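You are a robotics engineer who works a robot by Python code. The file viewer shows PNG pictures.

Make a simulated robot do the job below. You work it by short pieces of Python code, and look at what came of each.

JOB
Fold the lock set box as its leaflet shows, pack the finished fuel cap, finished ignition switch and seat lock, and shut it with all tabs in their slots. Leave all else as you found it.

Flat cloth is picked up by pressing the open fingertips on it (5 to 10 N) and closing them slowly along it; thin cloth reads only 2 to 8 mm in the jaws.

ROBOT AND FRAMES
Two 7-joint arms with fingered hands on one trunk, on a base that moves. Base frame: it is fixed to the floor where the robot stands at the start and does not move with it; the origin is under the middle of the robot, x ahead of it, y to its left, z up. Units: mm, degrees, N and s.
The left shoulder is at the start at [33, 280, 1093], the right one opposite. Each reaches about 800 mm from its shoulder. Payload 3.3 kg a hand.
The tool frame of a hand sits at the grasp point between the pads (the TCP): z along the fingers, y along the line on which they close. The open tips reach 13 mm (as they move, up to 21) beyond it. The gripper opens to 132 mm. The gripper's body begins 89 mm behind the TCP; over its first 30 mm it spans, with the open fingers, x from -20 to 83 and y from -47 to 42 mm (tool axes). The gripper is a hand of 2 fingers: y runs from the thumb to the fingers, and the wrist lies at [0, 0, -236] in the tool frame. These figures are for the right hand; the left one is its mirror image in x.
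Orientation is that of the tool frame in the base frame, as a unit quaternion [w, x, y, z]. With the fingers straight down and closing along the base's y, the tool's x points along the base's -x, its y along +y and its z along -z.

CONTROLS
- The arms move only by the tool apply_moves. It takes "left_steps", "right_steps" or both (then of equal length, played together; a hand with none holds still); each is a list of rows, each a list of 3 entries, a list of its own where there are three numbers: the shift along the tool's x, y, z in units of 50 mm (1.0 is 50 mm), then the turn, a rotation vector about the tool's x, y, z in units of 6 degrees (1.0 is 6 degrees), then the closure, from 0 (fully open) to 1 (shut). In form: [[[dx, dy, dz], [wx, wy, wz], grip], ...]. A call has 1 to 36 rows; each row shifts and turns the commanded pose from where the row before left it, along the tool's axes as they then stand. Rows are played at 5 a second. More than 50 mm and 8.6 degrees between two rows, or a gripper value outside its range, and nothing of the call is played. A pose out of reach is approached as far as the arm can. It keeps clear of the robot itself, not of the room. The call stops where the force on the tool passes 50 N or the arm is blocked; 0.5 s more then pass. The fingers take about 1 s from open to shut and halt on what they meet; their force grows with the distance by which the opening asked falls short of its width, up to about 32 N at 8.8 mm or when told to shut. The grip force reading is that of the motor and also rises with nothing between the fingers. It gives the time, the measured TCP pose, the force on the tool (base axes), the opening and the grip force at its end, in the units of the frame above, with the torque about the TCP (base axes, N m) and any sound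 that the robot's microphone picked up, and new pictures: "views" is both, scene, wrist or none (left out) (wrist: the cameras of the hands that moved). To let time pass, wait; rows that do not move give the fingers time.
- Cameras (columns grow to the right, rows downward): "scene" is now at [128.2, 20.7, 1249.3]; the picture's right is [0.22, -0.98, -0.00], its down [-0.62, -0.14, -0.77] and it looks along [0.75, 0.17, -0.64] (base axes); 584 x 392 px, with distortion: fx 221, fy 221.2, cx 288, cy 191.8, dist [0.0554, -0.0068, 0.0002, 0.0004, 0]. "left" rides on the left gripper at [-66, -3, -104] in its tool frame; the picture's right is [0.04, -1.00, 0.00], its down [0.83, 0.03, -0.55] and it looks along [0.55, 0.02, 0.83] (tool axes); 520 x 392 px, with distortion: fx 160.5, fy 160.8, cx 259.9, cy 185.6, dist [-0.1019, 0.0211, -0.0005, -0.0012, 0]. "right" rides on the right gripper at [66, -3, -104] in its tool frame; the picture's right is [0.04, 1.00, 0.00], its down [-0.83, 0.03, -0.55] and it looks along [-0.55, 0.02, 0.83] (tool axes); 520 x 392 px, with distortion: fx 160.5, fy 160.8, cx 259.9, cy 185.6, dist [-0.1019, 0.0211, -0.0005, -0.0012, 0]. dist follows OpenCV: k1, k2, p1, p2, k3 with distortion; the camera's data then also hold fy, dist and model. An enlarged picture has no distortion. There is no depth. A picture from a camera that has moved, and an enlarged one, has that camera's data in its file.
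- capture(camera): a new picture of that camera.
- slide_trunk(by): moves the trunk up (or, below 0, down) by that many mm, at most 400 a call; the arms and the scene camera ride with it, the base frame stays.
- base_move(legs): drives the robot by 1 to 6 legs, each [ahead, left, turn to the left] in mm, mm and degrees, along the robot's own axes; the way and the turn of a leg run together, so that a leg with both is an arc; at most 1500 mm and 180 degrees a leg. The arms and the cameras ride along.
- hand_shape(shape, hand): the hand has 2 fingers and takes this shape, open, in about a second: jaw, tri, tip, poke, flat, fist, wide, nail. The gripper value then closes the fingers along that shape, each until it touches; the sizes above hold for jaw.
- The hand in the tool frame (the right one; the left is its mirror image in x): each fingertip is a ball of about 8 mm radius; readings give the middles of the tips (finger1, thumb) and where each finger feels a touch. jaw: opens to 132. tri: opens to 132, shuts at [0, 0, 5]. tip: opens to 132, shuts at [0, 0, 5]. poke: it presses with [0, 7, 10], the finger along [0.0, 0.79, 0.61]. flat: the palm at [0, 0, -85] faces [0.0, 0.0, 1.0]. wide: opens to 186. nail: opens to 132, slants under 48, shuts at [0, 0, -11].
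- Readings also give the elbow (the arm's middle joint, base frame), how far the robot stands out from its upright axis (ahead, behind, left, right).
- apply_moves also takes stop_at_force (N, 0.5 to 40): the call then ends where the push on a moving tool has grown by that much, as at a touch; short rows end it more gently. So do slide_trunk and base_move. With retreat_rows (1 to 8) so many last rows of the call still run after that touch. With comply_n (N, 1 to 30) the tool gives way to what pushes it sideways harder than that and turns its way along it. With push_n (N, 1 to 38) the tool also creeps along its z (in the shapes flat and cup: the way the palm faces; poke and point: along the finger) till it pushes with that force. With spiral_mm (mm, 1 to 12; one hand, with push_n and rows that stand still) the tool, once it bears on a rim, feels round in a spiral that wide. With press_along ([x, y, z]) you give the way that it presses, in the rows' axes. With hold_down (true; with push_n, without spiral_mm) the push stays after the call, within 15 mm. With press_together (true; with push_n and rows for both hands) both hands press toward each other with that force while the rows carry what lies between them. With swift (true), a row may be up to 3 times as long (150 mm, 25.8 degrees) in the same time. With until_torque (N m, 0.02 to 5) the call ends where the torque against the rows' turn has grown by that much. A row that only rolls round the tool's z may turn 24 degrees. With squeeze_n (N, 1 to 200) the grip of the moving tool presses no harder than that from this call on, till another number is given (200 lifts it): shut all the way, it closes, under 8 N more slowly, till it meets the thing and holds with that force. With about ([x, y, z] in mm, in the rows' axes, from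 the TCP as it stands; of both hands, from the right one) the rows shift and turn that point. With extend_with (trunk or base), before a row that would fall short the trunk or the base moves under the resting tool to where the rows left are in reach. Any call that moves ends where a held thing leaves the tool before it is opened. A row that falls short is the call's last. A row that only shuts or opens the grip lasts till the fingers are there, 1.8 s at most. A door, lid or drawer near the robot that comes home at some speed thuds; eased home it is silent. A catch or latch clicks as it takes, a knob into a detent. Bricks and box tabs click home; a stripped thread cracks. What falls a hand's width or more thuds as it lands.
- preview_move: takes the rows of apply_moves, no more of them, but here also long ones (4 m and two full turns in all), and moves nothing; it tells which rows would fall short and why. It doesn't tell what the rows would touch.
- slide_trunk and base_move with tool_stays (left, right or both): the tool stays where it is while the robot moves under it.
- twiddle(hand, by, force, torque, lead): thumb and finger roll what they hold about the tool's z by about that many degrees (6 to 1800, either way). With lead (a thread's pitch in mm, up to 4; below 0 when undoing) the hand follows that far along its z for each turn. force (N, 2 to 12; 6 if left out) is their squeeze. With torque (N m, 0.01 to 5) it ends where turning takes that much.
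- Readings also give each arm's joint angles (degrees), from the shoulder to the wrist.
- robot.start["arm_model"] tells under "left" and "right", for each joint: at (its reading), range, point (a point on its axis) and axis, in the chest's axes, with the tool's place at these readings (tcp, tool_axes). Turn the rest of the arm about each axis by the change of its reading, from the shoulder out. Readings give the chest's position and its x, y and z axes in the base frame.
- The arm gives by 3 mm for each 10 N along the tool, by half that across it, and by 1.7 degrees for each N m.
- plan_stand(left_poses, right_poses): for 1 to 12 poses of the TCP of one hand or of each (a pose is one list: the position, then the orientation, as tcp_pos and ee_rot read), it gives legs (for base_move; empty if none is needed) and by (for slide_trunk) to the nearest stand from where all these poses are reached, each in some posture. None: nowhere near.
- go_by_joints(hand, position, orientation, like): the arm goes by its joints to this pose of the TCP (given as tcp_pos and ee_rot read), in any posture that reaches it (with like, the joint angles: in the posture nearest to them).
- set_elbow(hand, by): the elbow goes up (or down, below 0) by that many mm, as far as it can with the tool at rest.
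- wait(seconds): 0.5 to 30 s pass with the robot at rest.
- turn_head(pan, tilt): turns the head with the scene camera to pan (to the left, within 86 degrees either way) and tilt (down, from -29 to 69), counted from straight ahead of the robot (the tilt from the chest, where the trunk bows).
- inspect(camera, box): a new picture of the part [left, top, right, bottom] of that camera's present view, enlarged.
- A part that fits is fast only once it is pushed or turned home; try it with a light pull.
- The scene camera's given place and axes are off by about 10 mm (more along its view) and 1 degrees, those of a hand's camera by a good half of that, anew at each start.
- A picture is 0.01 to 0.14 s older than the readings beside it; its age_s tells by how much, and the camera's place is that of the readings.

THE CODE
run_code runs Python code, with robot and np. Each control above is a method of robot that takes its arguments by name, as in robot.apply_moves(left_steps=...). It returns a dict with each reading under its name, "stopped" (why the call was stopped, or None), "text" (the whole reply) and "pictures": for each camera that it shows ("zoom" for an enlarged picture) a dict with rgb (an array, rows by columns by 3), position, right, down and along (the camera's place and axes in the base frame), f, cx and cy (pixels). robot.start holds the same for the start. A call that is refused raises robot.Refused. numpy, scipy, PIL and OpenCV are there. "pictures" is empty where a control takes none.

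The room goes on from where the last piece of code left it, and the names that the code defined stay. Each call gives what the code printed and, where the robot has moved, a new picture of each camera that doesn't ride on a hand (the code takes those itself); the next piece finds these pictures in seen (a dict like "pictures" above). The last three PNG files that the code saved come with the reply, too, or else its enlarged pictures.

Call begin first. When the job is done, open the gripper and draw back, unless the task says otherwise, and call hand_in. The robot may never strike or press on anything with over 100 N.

Request:
begin()

```text
The code runs in /workdir/runs/start0.
time_s: 0.0
left_tcp_pos: [417.5, 327.2, 1010.6]
left_ee_rot: [-0.001, 0.0, 1.0, 0.0]
left_force: [0.4, 0.3, 0.1]
left_moment: [0.01, 0.02, 0.0]
left_width: 131.9
left_grip_force: 0.2
left_shape: jaw
left_fingertips: [[0.3, 74.1, 5.2], [0.5, -74.8, 5.9]]
left_joint angles: [146.2, 27.8, -132.0, 85.4, -83.7, 45.2, -137.3]
left_elbow: [210.5, 398.2, 1294.0]
right_tcp_pos: [252.8, -419.6, 1012.8]
right_ee_rot: [0.0, 0.0, 1.0, 0.0]
right_force: [0.5, 0.8, -0.1]
right_moment: [0.01, 0.01, 0.03]
right_width: 131.8
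right_grip_force: 0.1
right_shape: jaw
right_fingertips: [[-0.6, 73.2, 4.6], [0.3, -73.9, 4.6]]
right_joint angles: [9.8, 135.1, 16.3, 124.3, -76.8, 48.6, 44.7]
right_elbow: [36.5, -480.2, 1307.0]
trunk travel left (down, up): [-375.0, 386.0]
robot x, y, heading: [-0.1, -5.3, 0.1]
stands out: [508.0, 280.0, 473.0, 556.0]
chest position: [16.8, -0.3, 1092.8]
chest axes: [[0.9978, 0.0, -0.0664], [0.0, 1.0, 0.0005], [0.0664, -0.0005, 0.9978]]
head pan, tilt: [12.7, 39.6]
at 0 s; pictures: scene
```

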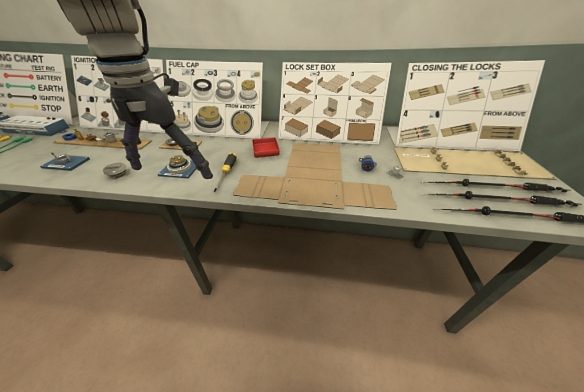

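```python
import json, os
print(robot.start.keys())
print(robot.start["arm_model"])
from PIL import Image
def save(p, name):
    Image.fromarray(p['rgb']).save(name)
r=robot.inspect(camera='scene', box=[275,55,400,150]); save(r['pictures']['zoom'],'a.png'); print(r['text'])
r=robot.inspect(camera='scene', box=[220,130,420,225]); save(r['pictures']['zoom'],'b.png')
r=robot.inspect(camera='scene', box=[30,50,280,200]); save(r['pictures']['zoom'],'c.png')
```

```text
dict_keys(['stopped', 'text', 'time_s', 'left_tcp_pos', 'left_ee_rot', 'left_force', 'left_moment', 'left_width', 'left_grip_force', 'left_shape', 'left_fingertips', 'left_joint angles', 'left_elbow', 'right_tcp_pos', 'right_ee_rot', 'right_force', 'right_moment', 'right_width', 'right_grip_force', 'right_shape', 'right_fingertips', 'right_joint angles', 'right_elbow', 'trunk travel left (down, up)', 'robot x, y, heading', 'stands out', 'chest position', 'chest axes', 'head pan, tilt', 'pictures', 'arm_model'])
{'left': {'at': [146.17, 27.8, -132.03, 85.41, -83.74, 45.2, -137.25], 'range': [[-66.0, 170.0], [-23.0, 147.0], [-147.0, 147.0], [2.0, 144.0], [-84.0, 84.0], [-115.0, 115.0], [-172.0, 172.0]], 'point': [[16.7, 214.7, 0.7], [16.7, 280.8, 0.6], [59.6, 321.5, 64.9], [180.7, 398.1, 212.7], [348.5, 290.4, 229.0], [385.9, 327.3, 181.6], [389.6, 327.3, 126.7]], 'axis': [[0.0, -1.0, 0.0005], [-0.8323, 0.0003, 0.5543], [-0.4903, -0.4667, -0.7361], [0.4453, 0.5919, -0.6719], [-0.4288, -0.5178, -0.7403], [-0.7328, 0.6786, -0.0501], [-0.068, 0.0002, 0.9977]], 'slides': [False, False, False, False, False, False, False], 'tcp': [402.0, 327.2, -54.2], 'tool_axes': [[-0.9977, -0.0002, -0.068], [-0.0002, 1.0, -0.0003], [0.068, -0.0002, -0.9977]]}, 'right': {'at': [9.77, 135.14, 16.33, 124.3, -76.78, 48.62, 44.65], 'range':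 [[-66.0, 170.0], [-23.0, 147.0], [-147.0, 147.0], [2.0, 144.0], [-84.0, 84.0], [-115.0, 115.0], [-172.0, 172.0]], 'point': [[16.7, -213.6, 0.9], [16.7, -279.7, 0.9], [6.0, -341.3, 62.0], [6.9, -479.3, 214.6], [181.2, -381.3, 217.7], [221.7, -419.1, 173.6], [225.4, -419.1, 118.8]], 'axis': [[0.0, -1.0, 0.0005], [-0.985, -0.0001, -0.1726], [-0.1223, -0.705, 0.6986], [-0.3938, 0.6806, 0.6179], [0.4123, -0.47, 0.7804], [0.7097, 0.7028, 0.0483], [0.0683, -0.0004, -0.9977]], 'slides': [False, False, False, False, False, False, False], 'tcp': [237.8, -419.2, -62.2], 'tool_axes': [[-0.9977, -0.0001, -0.0683], [0.0, 1.0, -0.0004], [0.0683, -0.0004, -0.9977]]}}
4.21 times; it has an f, cx and cy of its own
at 0 s; pictures: a.png, b.png, c.png
```

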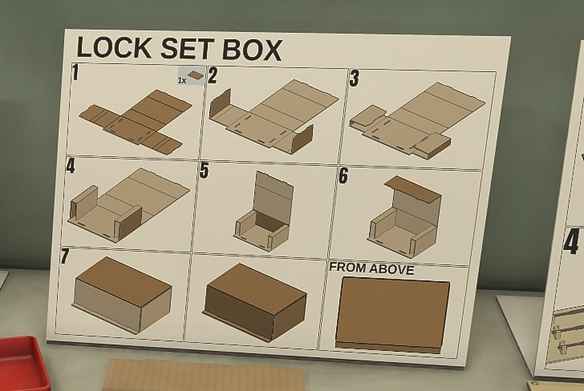

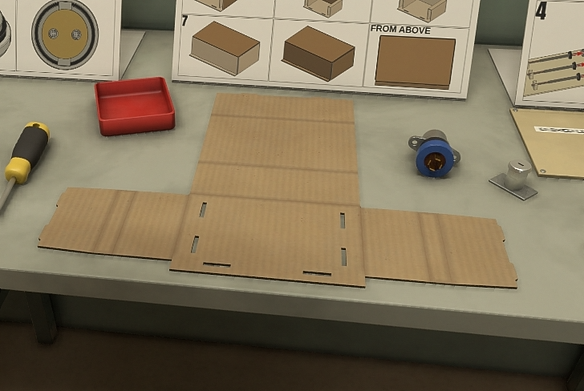

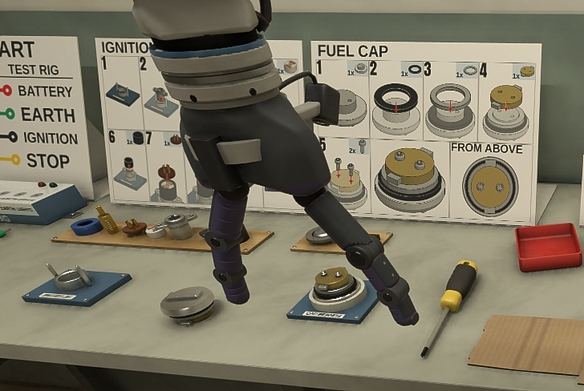

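```python
def zoom(cam, box, name):
    r=robot.inspect(camera=cam, box=list(box)); p=r['pictures']['zoom']; save(p,name); return p
def big(p,name,s=2):
    im=Image.fromarray(p['rgb']); im.resize((int(im.width*s),int(im.height*s)),Image.LANCZOS).save(name)
p=zoom('scene',[282,66,345,108],'a.png'); big(p,'a.png')
p=zoom('scene',[330,66,393,108],'b.png'); big(p,'b.png')
p=zoom('scene',[278,92,368,148],'c.png'); big(p,'c.png')
print({k:(v if k!='rgb' else v.shape) for k,v in p.items()})
print({k:(v if k!='rgb' else v.shape) for k,v in robot.start['pictures']['scene'].items()})
```

```text
{'position': array([ 128.2,   20.7, 1249.3]), 'right': array([ 0.2202, -0.9755, -0.0011]), 'down': array([-0.6237, -0.1399, -0.7691]), 'along': array([ 0.75  ,  0.17  , -0.6392]), 'f': 1447.4, 'cx': 65.0, 'cy': 660.6, 'age_s': 0.049, 'rgb': (391, 584, 3)}
{'position': array([ 128.2,   20.7, 1249.3]), 'right': array([ 0.2202, -0.9755, -0.0011]), 'down': array([-0.6237, -0.1399, -0.7691]), 'along': array([ 0.75  ,  0.17  , -0.6392]), 'f': 221.0, 'cx': 288.0, 'cy': 191.8, 'fy': 221.2, 'dist': array([ 0.0554, -0.0068,  0.0002,  0.0004,  0.    ]), 'model': 'radial', 'age_s': 0.049, 'rgb': (392, 584, 3)}
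at 0 s; pictures: a.png, b.png, c.png
```

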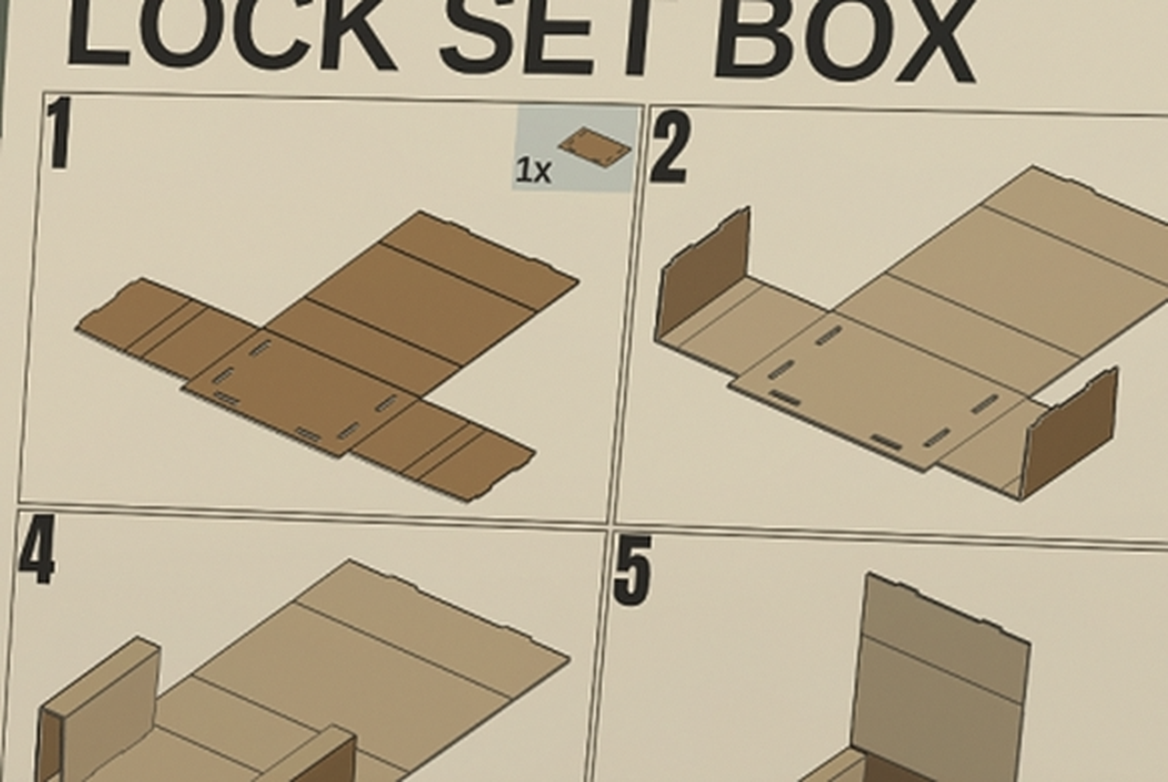

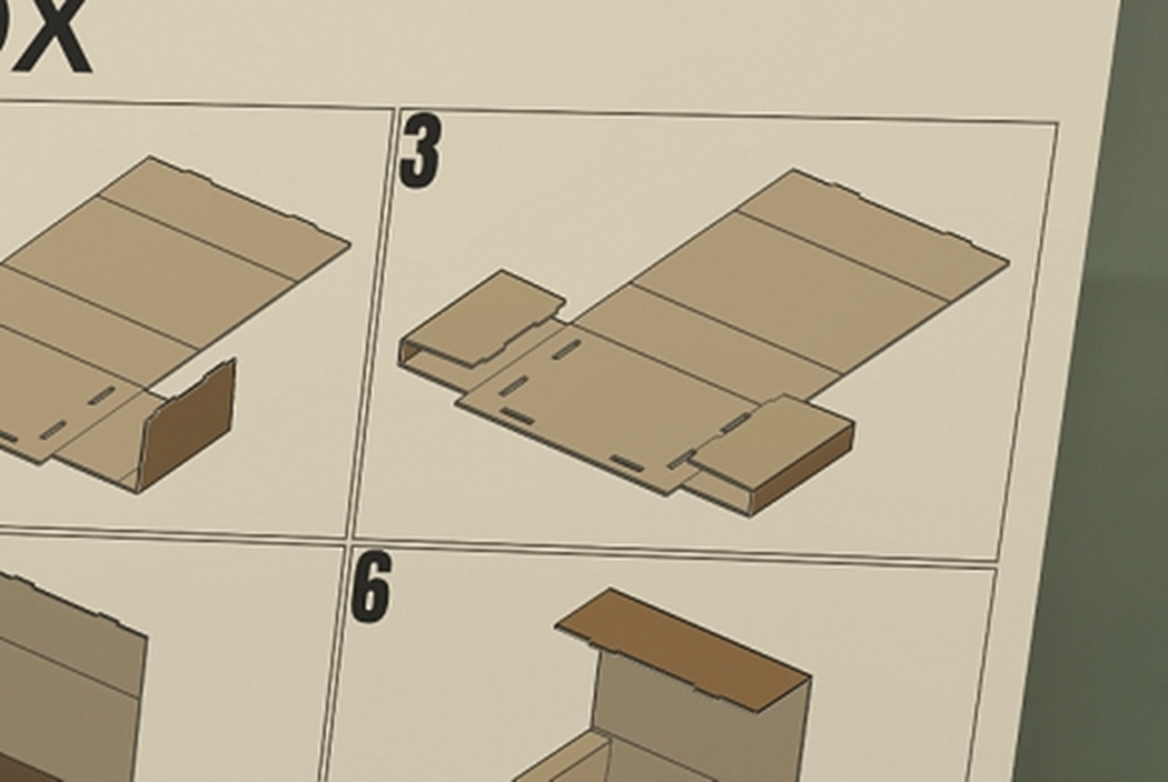

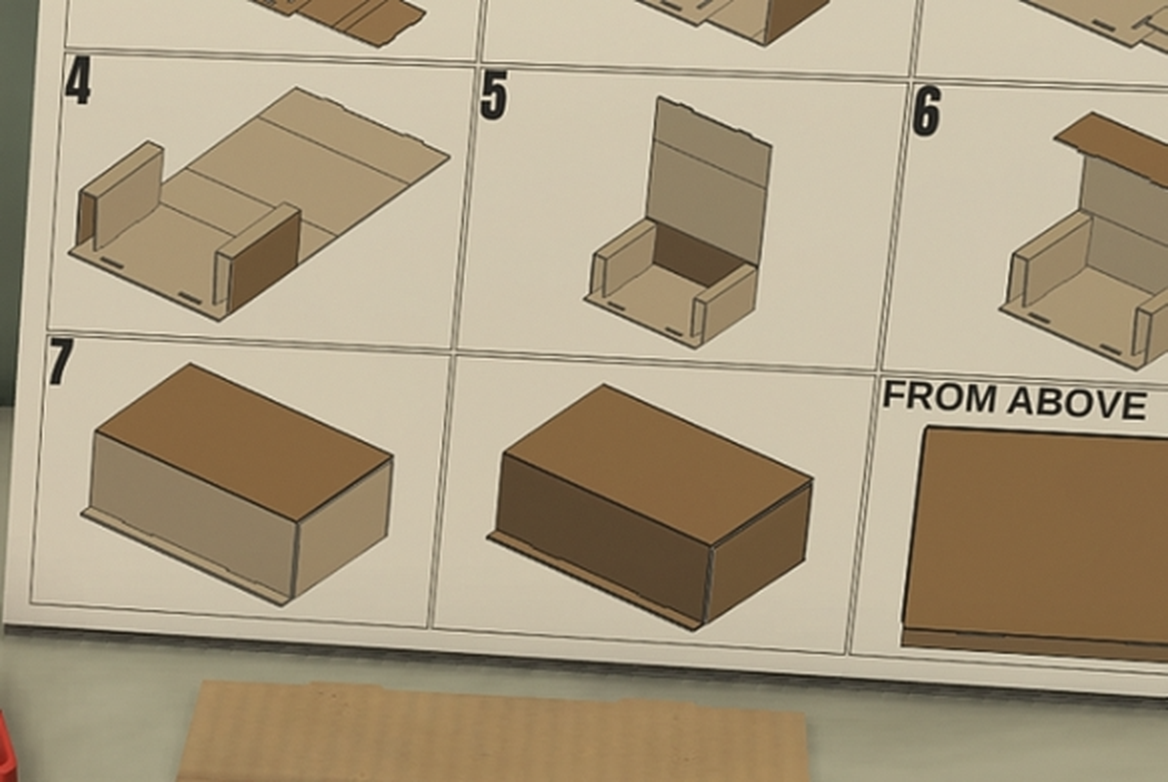

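```python
p=zoom('scene',[345,140,420,190],'a.png'); big(p,'a.png',1.5)
p=zoom('scene',[90,135,210,195],'b.png'); big(p,'b.png',2)
p=zoom('scene',[395,55,584,225],'c.png'); big(p,'c.png',2)
```

```text
at 0 s; pictures: a.png, b.png, c.png
```

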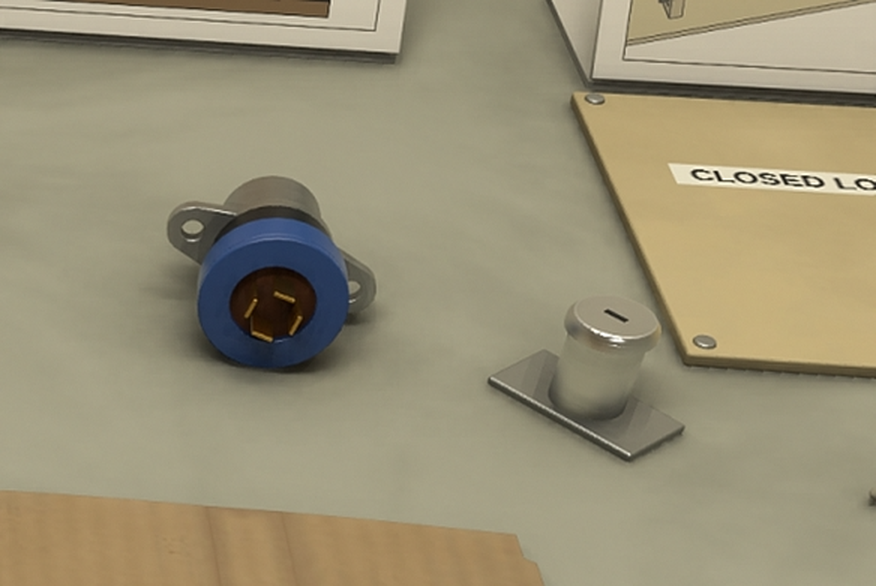

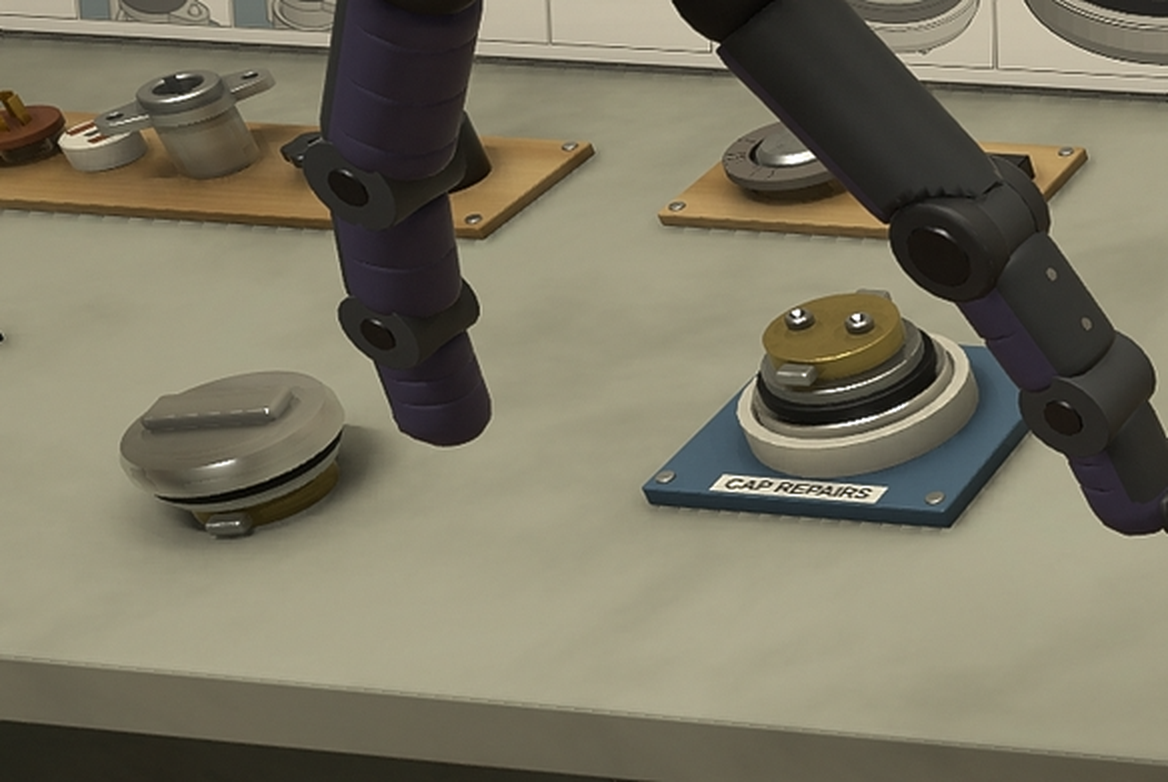

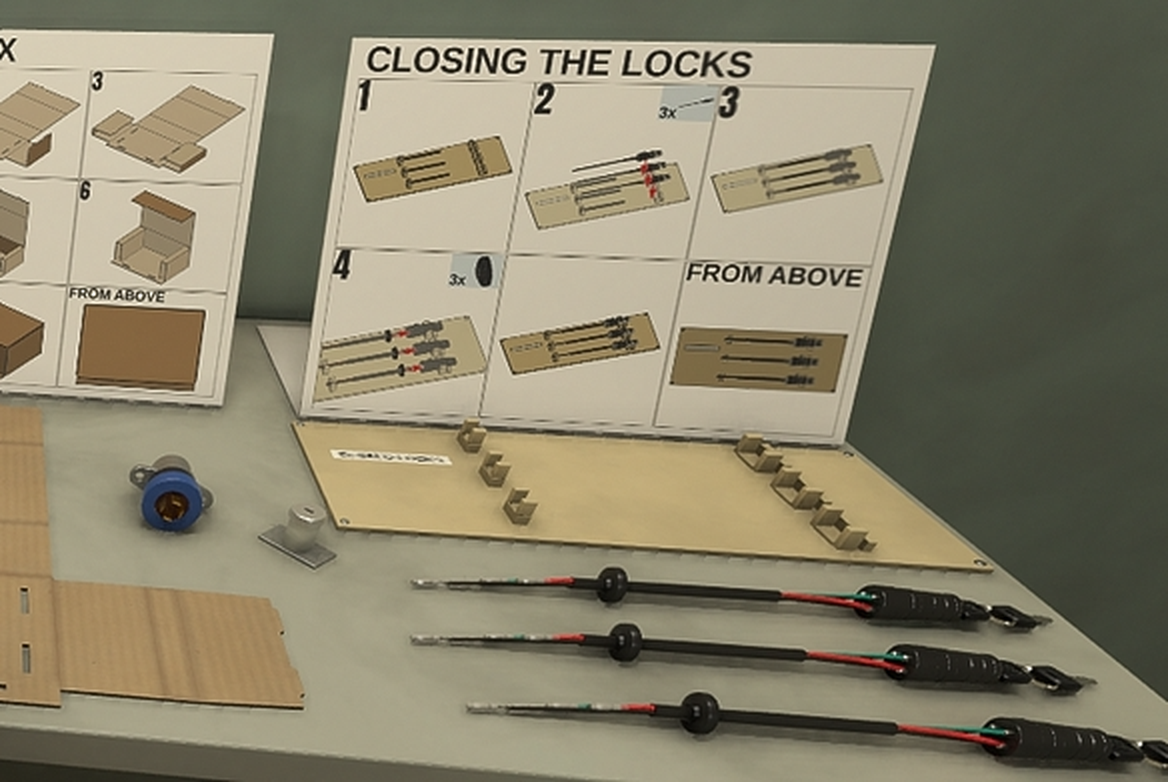

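```python
r=robot.turn_head(pan=50,tilt=30); big(r['pictures']['scene'],'a.png',2)
r=robot.turn_head(pan=-30,tilt=35); big(r['pictures']['scene'],'b.png',2)
r=robot.turn_head(pan=0,tilt=40); big(r['pictures']['scene'],'c.png',2)
print(r['text'])
print({k:(v if k!='rgb' else v.shape) for k,v in r['pictures']['scene'].items()})
```

```text
time_s: 4.7
left_tcp_pos: [417.5, 327.2, 1010.6]
left_ee_rot: [-0.001, 0.0, 1.0, 0.001]
left_force: [0.2, -0.6, 1.0]
left_moment: [-0.01, 0.0, -0.03]
left_width: 131.9
left_grip_force: 0.1
left_shape: jaw
left_fingertips: [[0.3, 74.1, 5.2], [0.5, -74.8, 5.9]]
left_joint angles: [146.1, 27.7, -132.1, 85.3, -83.8, 45.3, -137.3]
left_elbow: [210.5, 398.2, 1294.0]
right_tcp_pos: [252.8, -419.4, 1012.5]
right_ee_rot: [0.0, 0.0, 1.0, 0.001]
right_force: [-0.4, -0.3, -0.6]
right_moment: [-0.01, 0.02, 0.04]
right_width: 131.8
right_grip_force: 0.1
right_shape: jaw
right_fingertips: [[-0.6, 73.2, 4.6], [0.3, -73.9, 4.6]]
right_joint angles: [9.7, 135.1, 16.4, 124.3, -76.7, 48.6, 44.7]
right_elbow: [33.4, -480.8, 1307.8]
trunk travel left (down, up): [-375.0, 386.0]
robot x, y, heading: [-0.1, -5.3, 0.1]
stands out: [509.0, 280.0, 473.0, 556.0]
chest position: [16.8, -0.3, 1092.8]
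chest axes: [[0.9978, 0.0, -0.0664], [0.0, 1.0, 0.0005], [0.0664, -0.0005, 0.9978]]
head pan, tilt: [-0.1, 40.1]
{'position': array([ 1.3020e+02, -9.0000e-01,  1.2485e+03]), 'right': array([-1.9e-03, -1.0e+00, -5.0e-04]), 'down': array([-0.6458,  0.0016, -0.7635]), 'along': array([ 0.7635, -0.0011, -0.6458]), 'f': 221.0, 'cx': 288.0, 'cy': 191.8, 'fy': 221.2, 'dist': array([ 0.0554, -0.0068,  0.0002,  0.0004,  0.    ]), 'model': 'radial', 'age_s': 0.04, 'rgb': (392, 584, 3)}
at 5 s; pictures: scene, a.png, b.png, c.png
```

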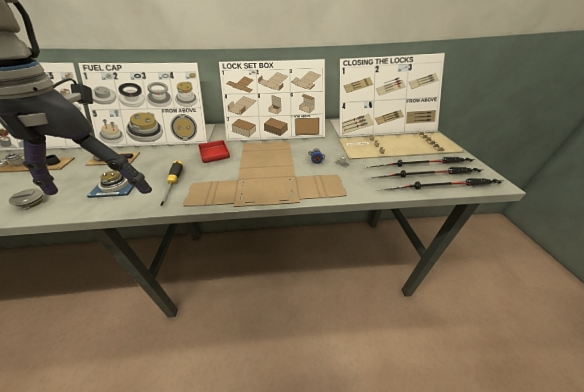

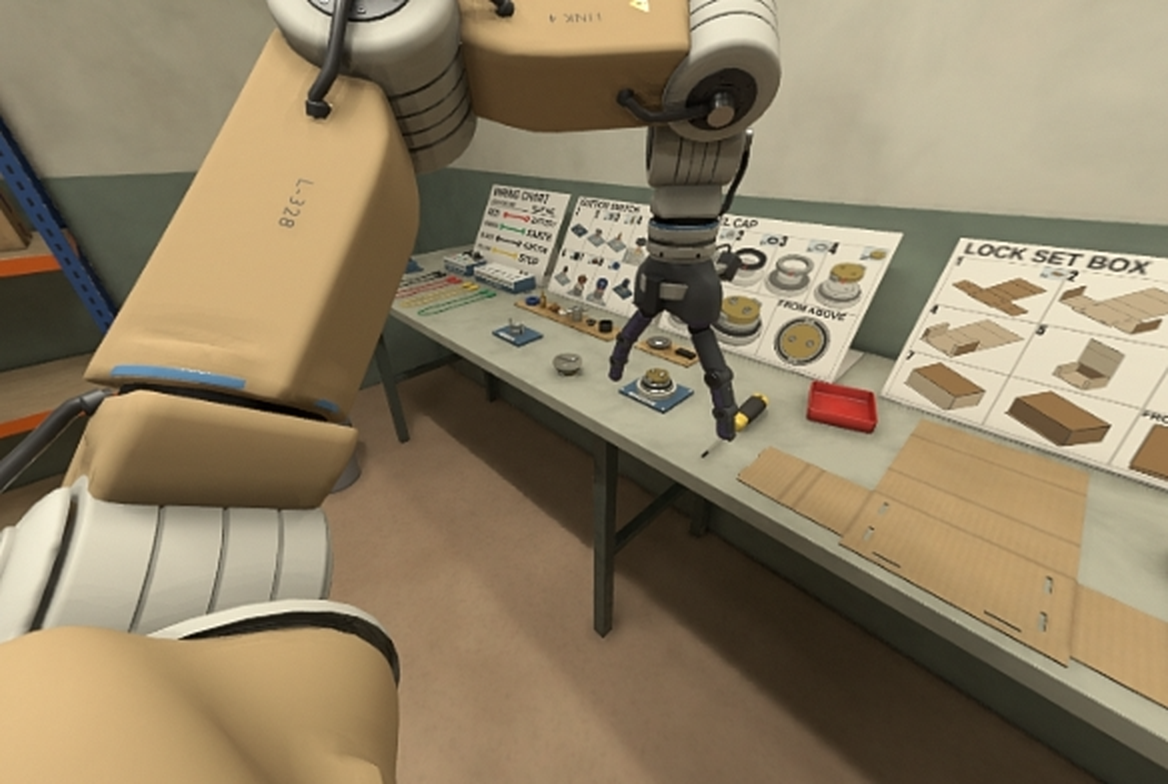

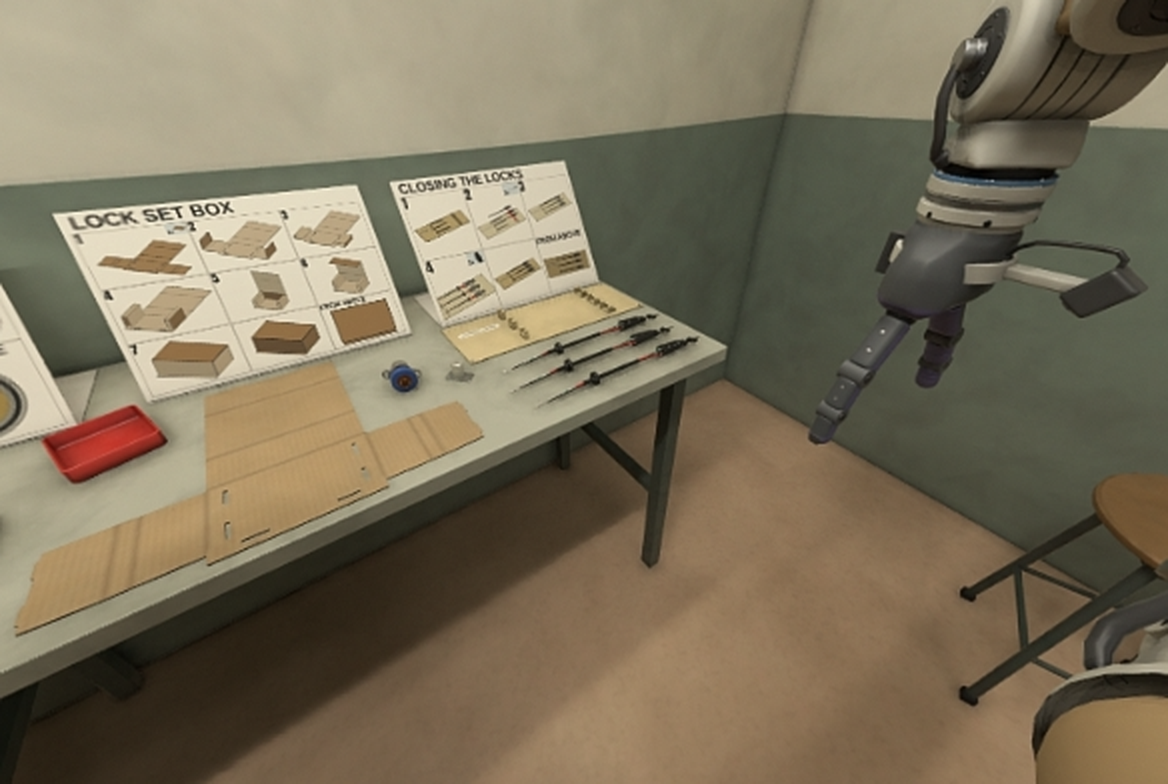

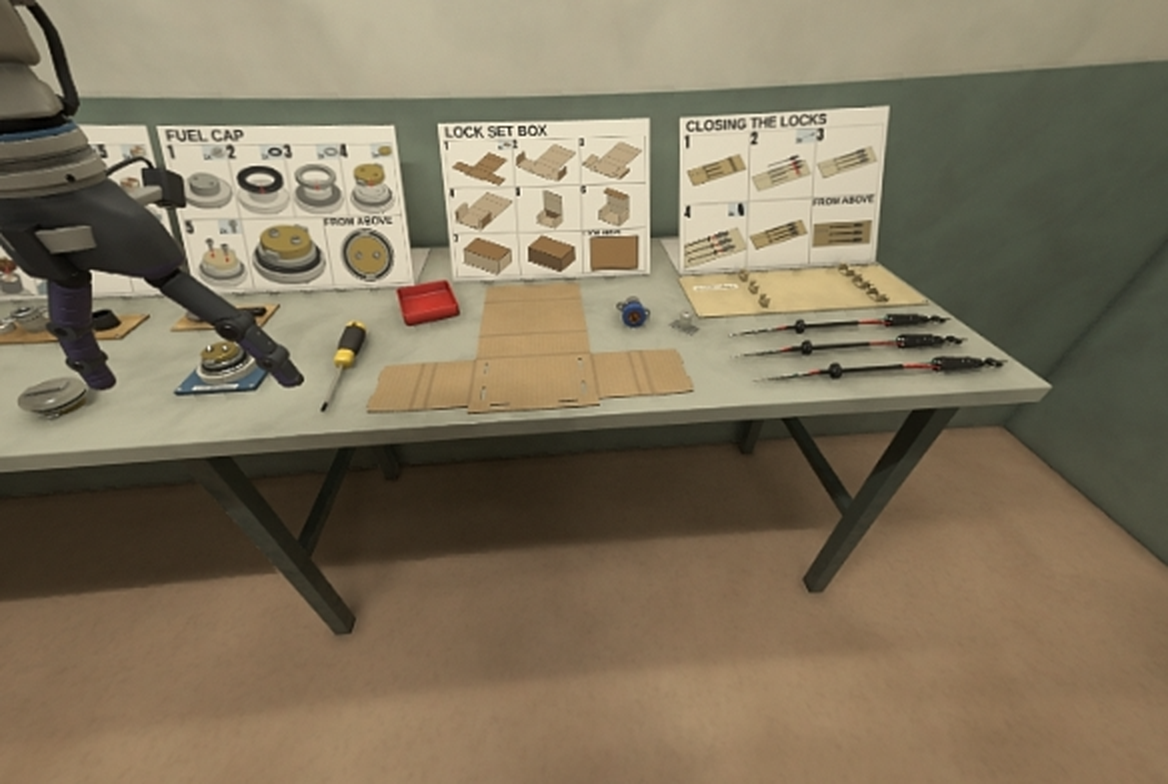

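```python
lib = r'''
import numpy as np, cv2
from PIL import Image, ImageDraw
from scipy.spatial.transform import Rotation as Rot
np.set_printoptions(precision=1, suppress=True, linewidth=160)
def save(p,name): Image.fromarray(p['rgb']).save(name)
def big(p,name,s=2):
    im=Image.fromarray(p['rgb']); im.resize((int(im.width*s),int(im.height*s)),Image.LANCZOS).save(name)
def Kmat(p): return np.array([[p['f'],0,p['cx']],[0,p.get('fy',p['f']),p['cy']],[0,0,1.]])
def Rcam(p): return np.array([p['right'],p['down'],p['along']],float)
def ray(p,u,v):
    if 'dist' in p and p['dist'] is not None:
        xy=cv2.undistortPointsIter(np.array([[[u,v]]],float),Kmat(p),np.array(p['dist'],float),None,None,(cv2.TERM_CRITERIA_COUNT|cv2.TERM_CRITERIA_EPS,100,1e-9))[0,0]
    else: xy=np.array([(u-p['cx'])/p['f'],(v-p['cy'])/p.get('fy',p['f'])])
    d=Rcam(p).T@np.array([xy[0],xy[1],1.]); return np.array(p['position'],float), d/np.linalg.norm(d)
def onz(p,u,v,z):
    o,d=ray(p,u,v); return o+d*(z-o[2])/d[2]
def proj(p,X):
    X=np.atleast_2d(np.array(X,float)); c=(X-np.array(p['position']))@Rcam(p).T
    d=np.array(p['dist'],float) if 'dist' in p and p['dist'] is not None else np.zeros(5)
    uv,_=cv2.projectPoints(c.reshape(-1,1,3),np.zeros(3),np.zeros(3),Kmat(p),d); return uv.reshape(-1,2)
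def tri(obs):
    A=np.zeros((3,3));b=np.zeros(3);rs=[ray(*o) for o in obs]
    for o,d in rs:
        M=np.eye(3)-np.outer(d,d);A+=M;b+=M@o
    X=np.linalg.solve(A,b)
    return X,[round(float(np.linalg.norm(np.cross(X-o,d))),1) for o,d in rs]
def q2R(q): return Rot.from_quat([q[1],q[2],q[3],q[0]]).as_matrix()
def R2q(R):
    q=Rot.from_matrix(R).as_quat(); return [float(q[3]),float(q[0]),float(q[1]),float(q[2])]
def cap(cam): return robot.capture(camera=cam)['pictures'][cam]
def zoom(cam,box,name=None,s=1):
    p=robot.inspect(camera=cam,box=[float(b) for b in box])['pictures']['zoom']
    if name: big(p,name,s)
    return p
'''
open('lib.py','w').write(lib); exec(lib)
S0=robot.start['pictures']['scene']; S1=cap('scene')
L=cap('left'); Rr=cap('right'); big(L,'a.png'); big(Rr,'b.png')
print({k:(v if k!='rgb' else v.shape) for k,v in L.items()})
import time
```

```text
{'position': array([ 484.8,  322.1, 1113.8]), 'right': array([-0., -1., -0.]), 'down': array([-0.8,  0. ,  0.6]), 'along': array([-0.6,  0. , -0.8]), 'f': 160.5, 'cx': 259.9, 'cy': 185.6, 'fy': 160.8, 'dist': array([-0.1,  0. , -0. , -0. ,  0. ]), 'model': 'radial', 'age_s': 0.048, 'rgb': (392, 520, 3)}
at 5 s; pictures: a.png, b.png
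```

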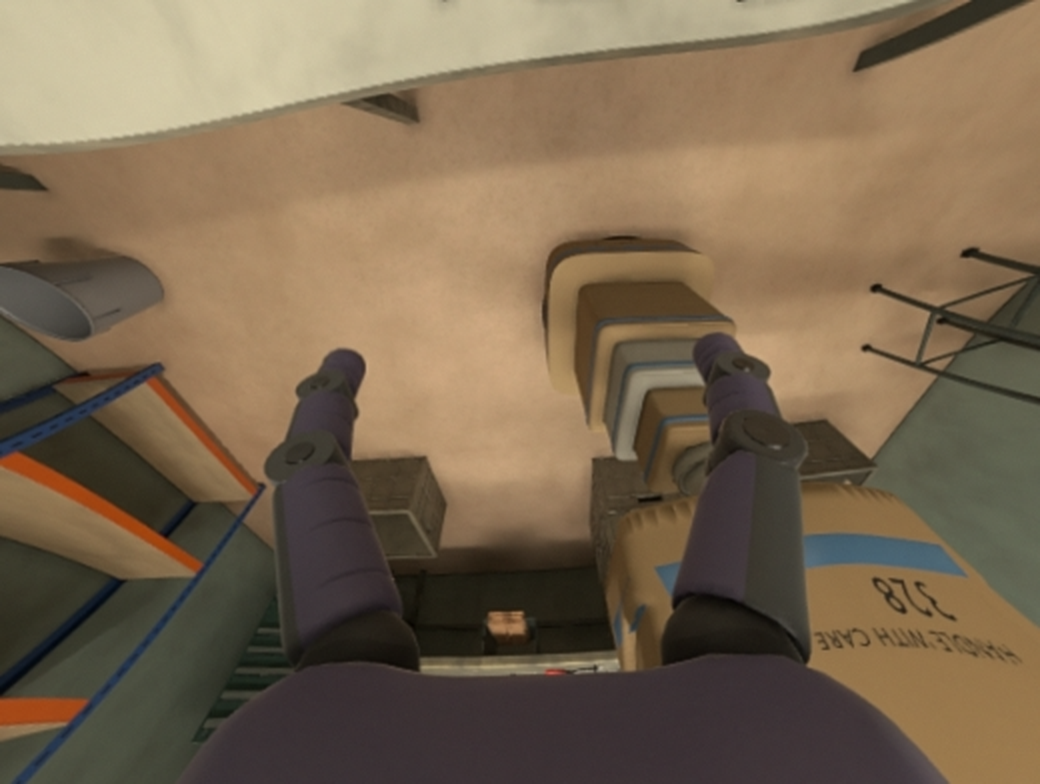

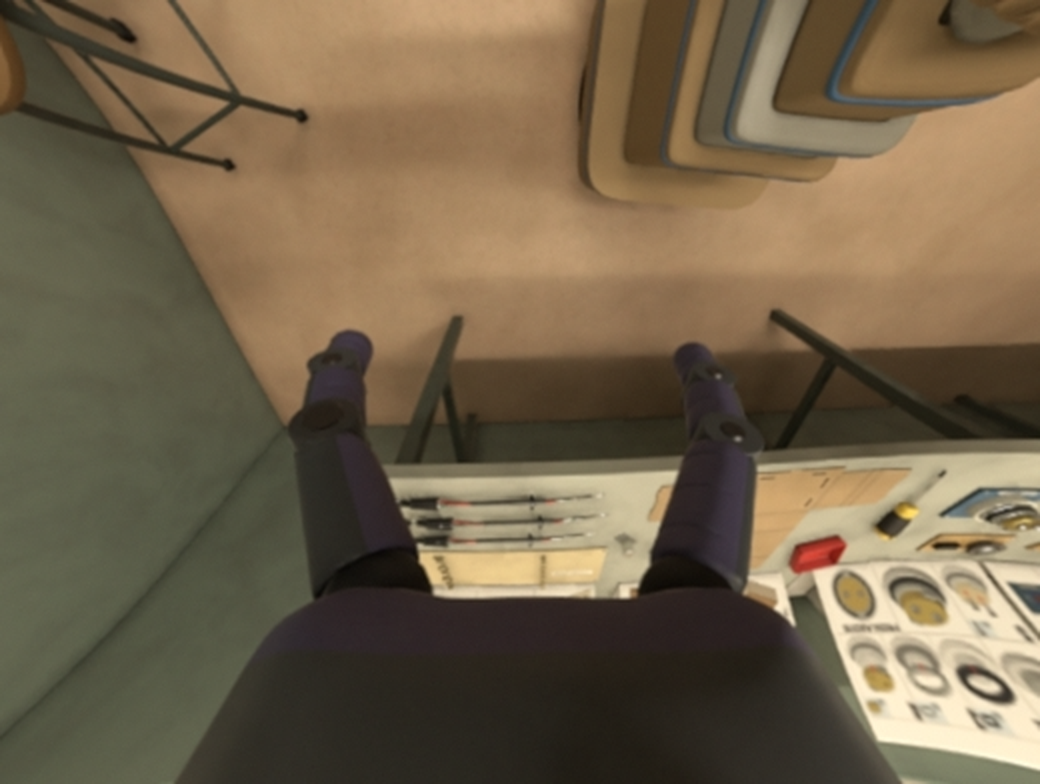

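```python
print(tri([(S1,184,205.7),(Rr,456,234)]))
print(tri([(S1,161.5,205.3),(Rr,472,235.5)]))
print(tri([(S1,346,195.5),(Rr,324,259.5)]))
ZS=zoom('scene',[175,130,355,215],'a.png',2)
for z in [800,850,900]:
    print(z,[onz(S1,u,v,z) for u,v in [(184,205.7),(346,195.5),(243,142),(289,142),(525,192),(0,228)]])
```

```text
(array([582.1, 294.3, 801.8]), [10.4, 10.4])
(array([585.1, 357.1, 802.9]), [9.0, 9.0])
(array([ 652.9, -183.8,  811.7]), [16.2, 16.2])
800 [array([599. , 299.6, 800. ]), array([ 642.4, -179.6,  800. ]), array([988.8, 189.3, 800. ]), array([989.2,  -6.5, 800. ]), array([ 658. , -708.8,  800. ]), array([522.8, 717.5, 800. ])]
850 [array([546.7, 266.1, 850. ]), array([ 585.3, -159.7,  850. ]), array([893.1, 168.1, 850. ]), array([893.4,  -5.9, 850. ]), array([ 599.1, -629.9,  850. ]), array([479. , 637.4, 850. ])]
900 [array([494.5, 232.6, 900. ]), array([ 528.2, -139.8,  900. ]), array([797.4, 146.9, 900. ]), array([797.6,  -5.3, 900. ]), array([ 540.3, -551. ,  900. ]), array([435.2, 557.3, 900. ])]
at 5 s; pictures: a.png
```

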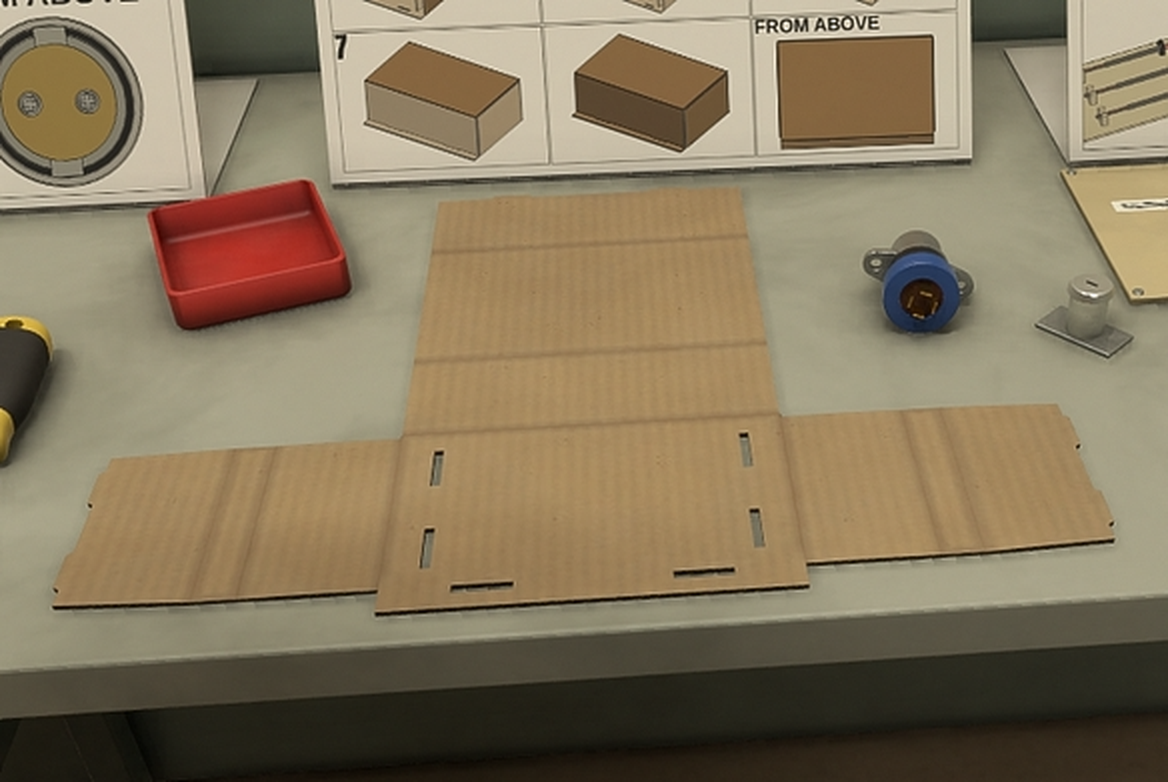

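```python
lib2 = r'''
from scipy.spatial.transform import Slerp
ST={}
GR={'left':0.0,'right':0.0}
def upd(r):
    for k,v in r.items():
        if k not in ('pictures','text'): ST[k]=v
    return r
def pose(h): return np.array(ST[h+'_tcp_pos'],float), q2R(ST[h+'_ee_rot'])
def Rx(a): return Rot.from_euler('x',a,degrees=True).as_matrix()
def Ry(a): return Rot.from_euler('y',a,degrees=True).as_matrix()
def Rz(a): return Rot.from_euler('z',a,degrees=True).as_matrix()
def Rax(ax,a):
    ax=np.array(ax,float); return Rot.from_rotvec(ax/np.linalg.norm(ax)*np.radians(a)).as_matrix()
def mkR(z,y):
    z=np.array(z,float);z/=np.linalg.norm(z);y=np.array(y,float);y=y-z*(y@z);y/=np.linalg.norm(y)
    return np.array([np.cross(y,z),y,z]).T
def rows_for(start,way,grip,step=30,astep=7):
    """way: list of (pos,R[,grip]) in base frame -> rows"""
    p,R=start; rows=[]
    for w in way:
        P,Q=np.array(w[0],float),w[1]
        g=w[2] if len(w)>2 else grip
        rv=Rot.from_matrix(R.T@Q).as_rotvec()
        n=int(max(1,np.ceil(np.linalg.norm(P-p)/step-1e-6),np.ceil(np.degrees(np.linalg.norm(rv))/astep-1e-6)))
        d=(P-p)/n; dR=Rot.from_rotvec(rv/n).as_matrix()
        for i in range(n):
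            rows.append([(R.T@d/50).tolist(),(np.degrees(rv/n)/6).tolist(),float(g)])
            R=R@dR; p=p+d
        grip=g
    return rows
def brief(r,hs=('left','right')):
    for h in hs:
        if h+'_tcp_pos' in r:
            print(h[0].upper(),'t',r['time_s'],'p',r[h+'_tcp_pos'],'F',r[h+'_force'],'w',r[h+'_width'],'gf',r[h+'_grip_force'],'J',np.round(r[h+'_joint angles']).astype(int).tolist())
    if r.get('stopped'): print('STOPPED:',r['stopped'])
    known=('time_s','left_','right_','trunk travel','robot x','stands out','chest ','head pan')
    for l in r['text'].split('\n'):
        if l and (not l.startswith(known) or 'touch' in l or 'feel' in l): print('   >',l)
def play(h,rows,quiet=False,**kw):
    r=None
    for i in range(0,len(rows),36):
        r=upd(robot.apply_moves(**{h+'_steps':rows[i:i+36]},**kw))
        GR[h]=rows[i:i+36][-1][2]
        if r.get('stopped'): break
    if not quiet or r.get('stopped'): brief(r,(h,))
    return r
def move(h,way,grip=None,step=30,astep=7,quiet=False,**kw):
    if grip is None: grip=GR[h]
    return play(h,rows_for(pose(h),way,grip,step,astep),quiet=quiet,**kw)
def preview(h,way,step=50,astep=8):
    rows=rows_for(pose(h),way,GR[h],step,astep)
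    if len(rows)>36: rows=rows_for(pose(h),way,GR[h],1000,90)
    r=robot.preview_move(**{h+'_steps':rows}); print(r['text']); return r
def grip(h,g,n=1,**kw): return play(h,[[[0,0,0],[0,0,0],float(g)]]*n,**kw)
'''
open('lib2.py','w').write(lib2); exec(lib2)
upd(robot.wait(seconds=0.5))
p,R=pose('left')
r=move('left',[(p,Rz(90)@R),(p,Rz(179)@R)])
print(r['text'])
```

```text
L t 11.6 p [417.0, 325.4, 1011.6] F [-0.9, -0.9, 0.6] w 131.9 gf 0.0 J [148, 27, -136, 87, -79, 47, 44]
   > left joints allow a turn about the tool's z of: [220.0, -130.0]
time_s: 11.6
left_tcp_pos: [417.0, 325.4, 1011.6]
left_ee_rot: [-0.001, 1.0, -0.01, 0.0]
left_force: [-0.9, -0.9, 0.6]
left_moment: [-0.02, 0.02, -0.02]
left_width: 131.9
left_grip_force: 0.0
left_shape: jaw
left_fingertips: [[0.3, 74.1, 5.2], [0.5, -74.8, 5.9]]
left_joint angles: [148.4, 26.7, -136.1, 87.1, -79.3, 47.3, 43.7]
left_elbow: [205.8, 395.4, 1301.5]
right_tcp_pos: [252.7, -419.4, 1012.5]
right_ee_rot: [0.0, 0.0, 1.0, 0.001]
right_force: [0.8, 0.7, -0.4]
right_moment: [0.0, 0.02, -0.01]
right_width: 131.8
right_grip_force: 0.1
right_shape: jaw
right_fingertips: [[-0.6, 73.2, 4.6], [0.3, -73.9, 4.6]]
right_joint angles: [9.6, 135.0, 16.3, 124.4, -76.7, 48.5, 44.8]
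right_elbow: [38.6, -479.6, 1310.4]
left joints allow a turn about the tool's z of: [220.0, -130.0]
trunk travel left (down, up): [-375.0, 386.0]
robot x, y, heading: [-0.1, -5.3, 0.1]
stands out: [465.0, 280.0, 469.0, 557.0]
chest position: [15.8, -1.2, 1094.0]
chest axes: [[0.9978, 0.0, -0.066], [0.0, 1.0, 0.0006], [0.066, -0.0006, 0.9978]]
head pan, tilt: [-0.1, 40.1]
at 12 s; pictures: scene
```

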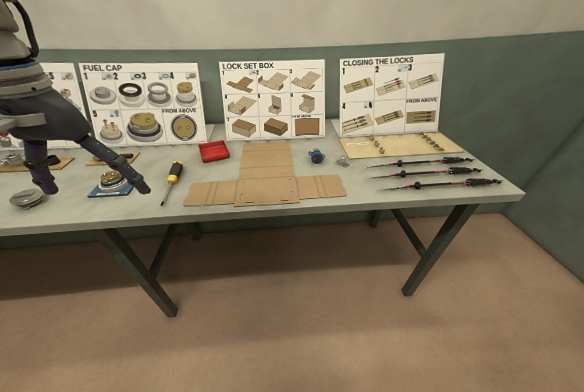

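```python
r=upd(robot.turn_head(pan=0,tilt=69)); S=r['pictures']['scene']; big(S,'a.png')
im=Image.fromarray(L['rgb']).resize((1040,784),Image.LANCZOS); d=ImageDraw.Draw(im)
for z,hw,c in [(0,280,'red'),(400,200,'yellow'),(600,170,'green'),(800,150,'cyan')]:
    pts=[(hw,y,z) for y in np.linspace(-hw,hw,10)]+[(x,hw,z) for x in np.linspace(hw,-hw,10)]
    d.line([tuple(2*u) for u in proj(L,pts)],fill=c)
im.save('b.png')
im=Image.fromarray(Rr['rgb']).resize((1040,784),Image.LANCZOS); d=ImageDraw.Draw(im)
for z,hw,c in [(0,280,'red'),(400,200,'yellow'),(600,170,'green'),(800,150,'cyan')]:
    pts=[(hw,y,z) for y in np.linspace(hw,-hw,10)]+[(x,-hw,z) for x in np.linspace(hw,-hw/2,10)]
    d.line([tuple(2*u) for u in proj(Rr,pts)],fill=c)
im.save('c.png')
```

```text
at 13 s; pictures: scene, a.png, b.png, c.png
```

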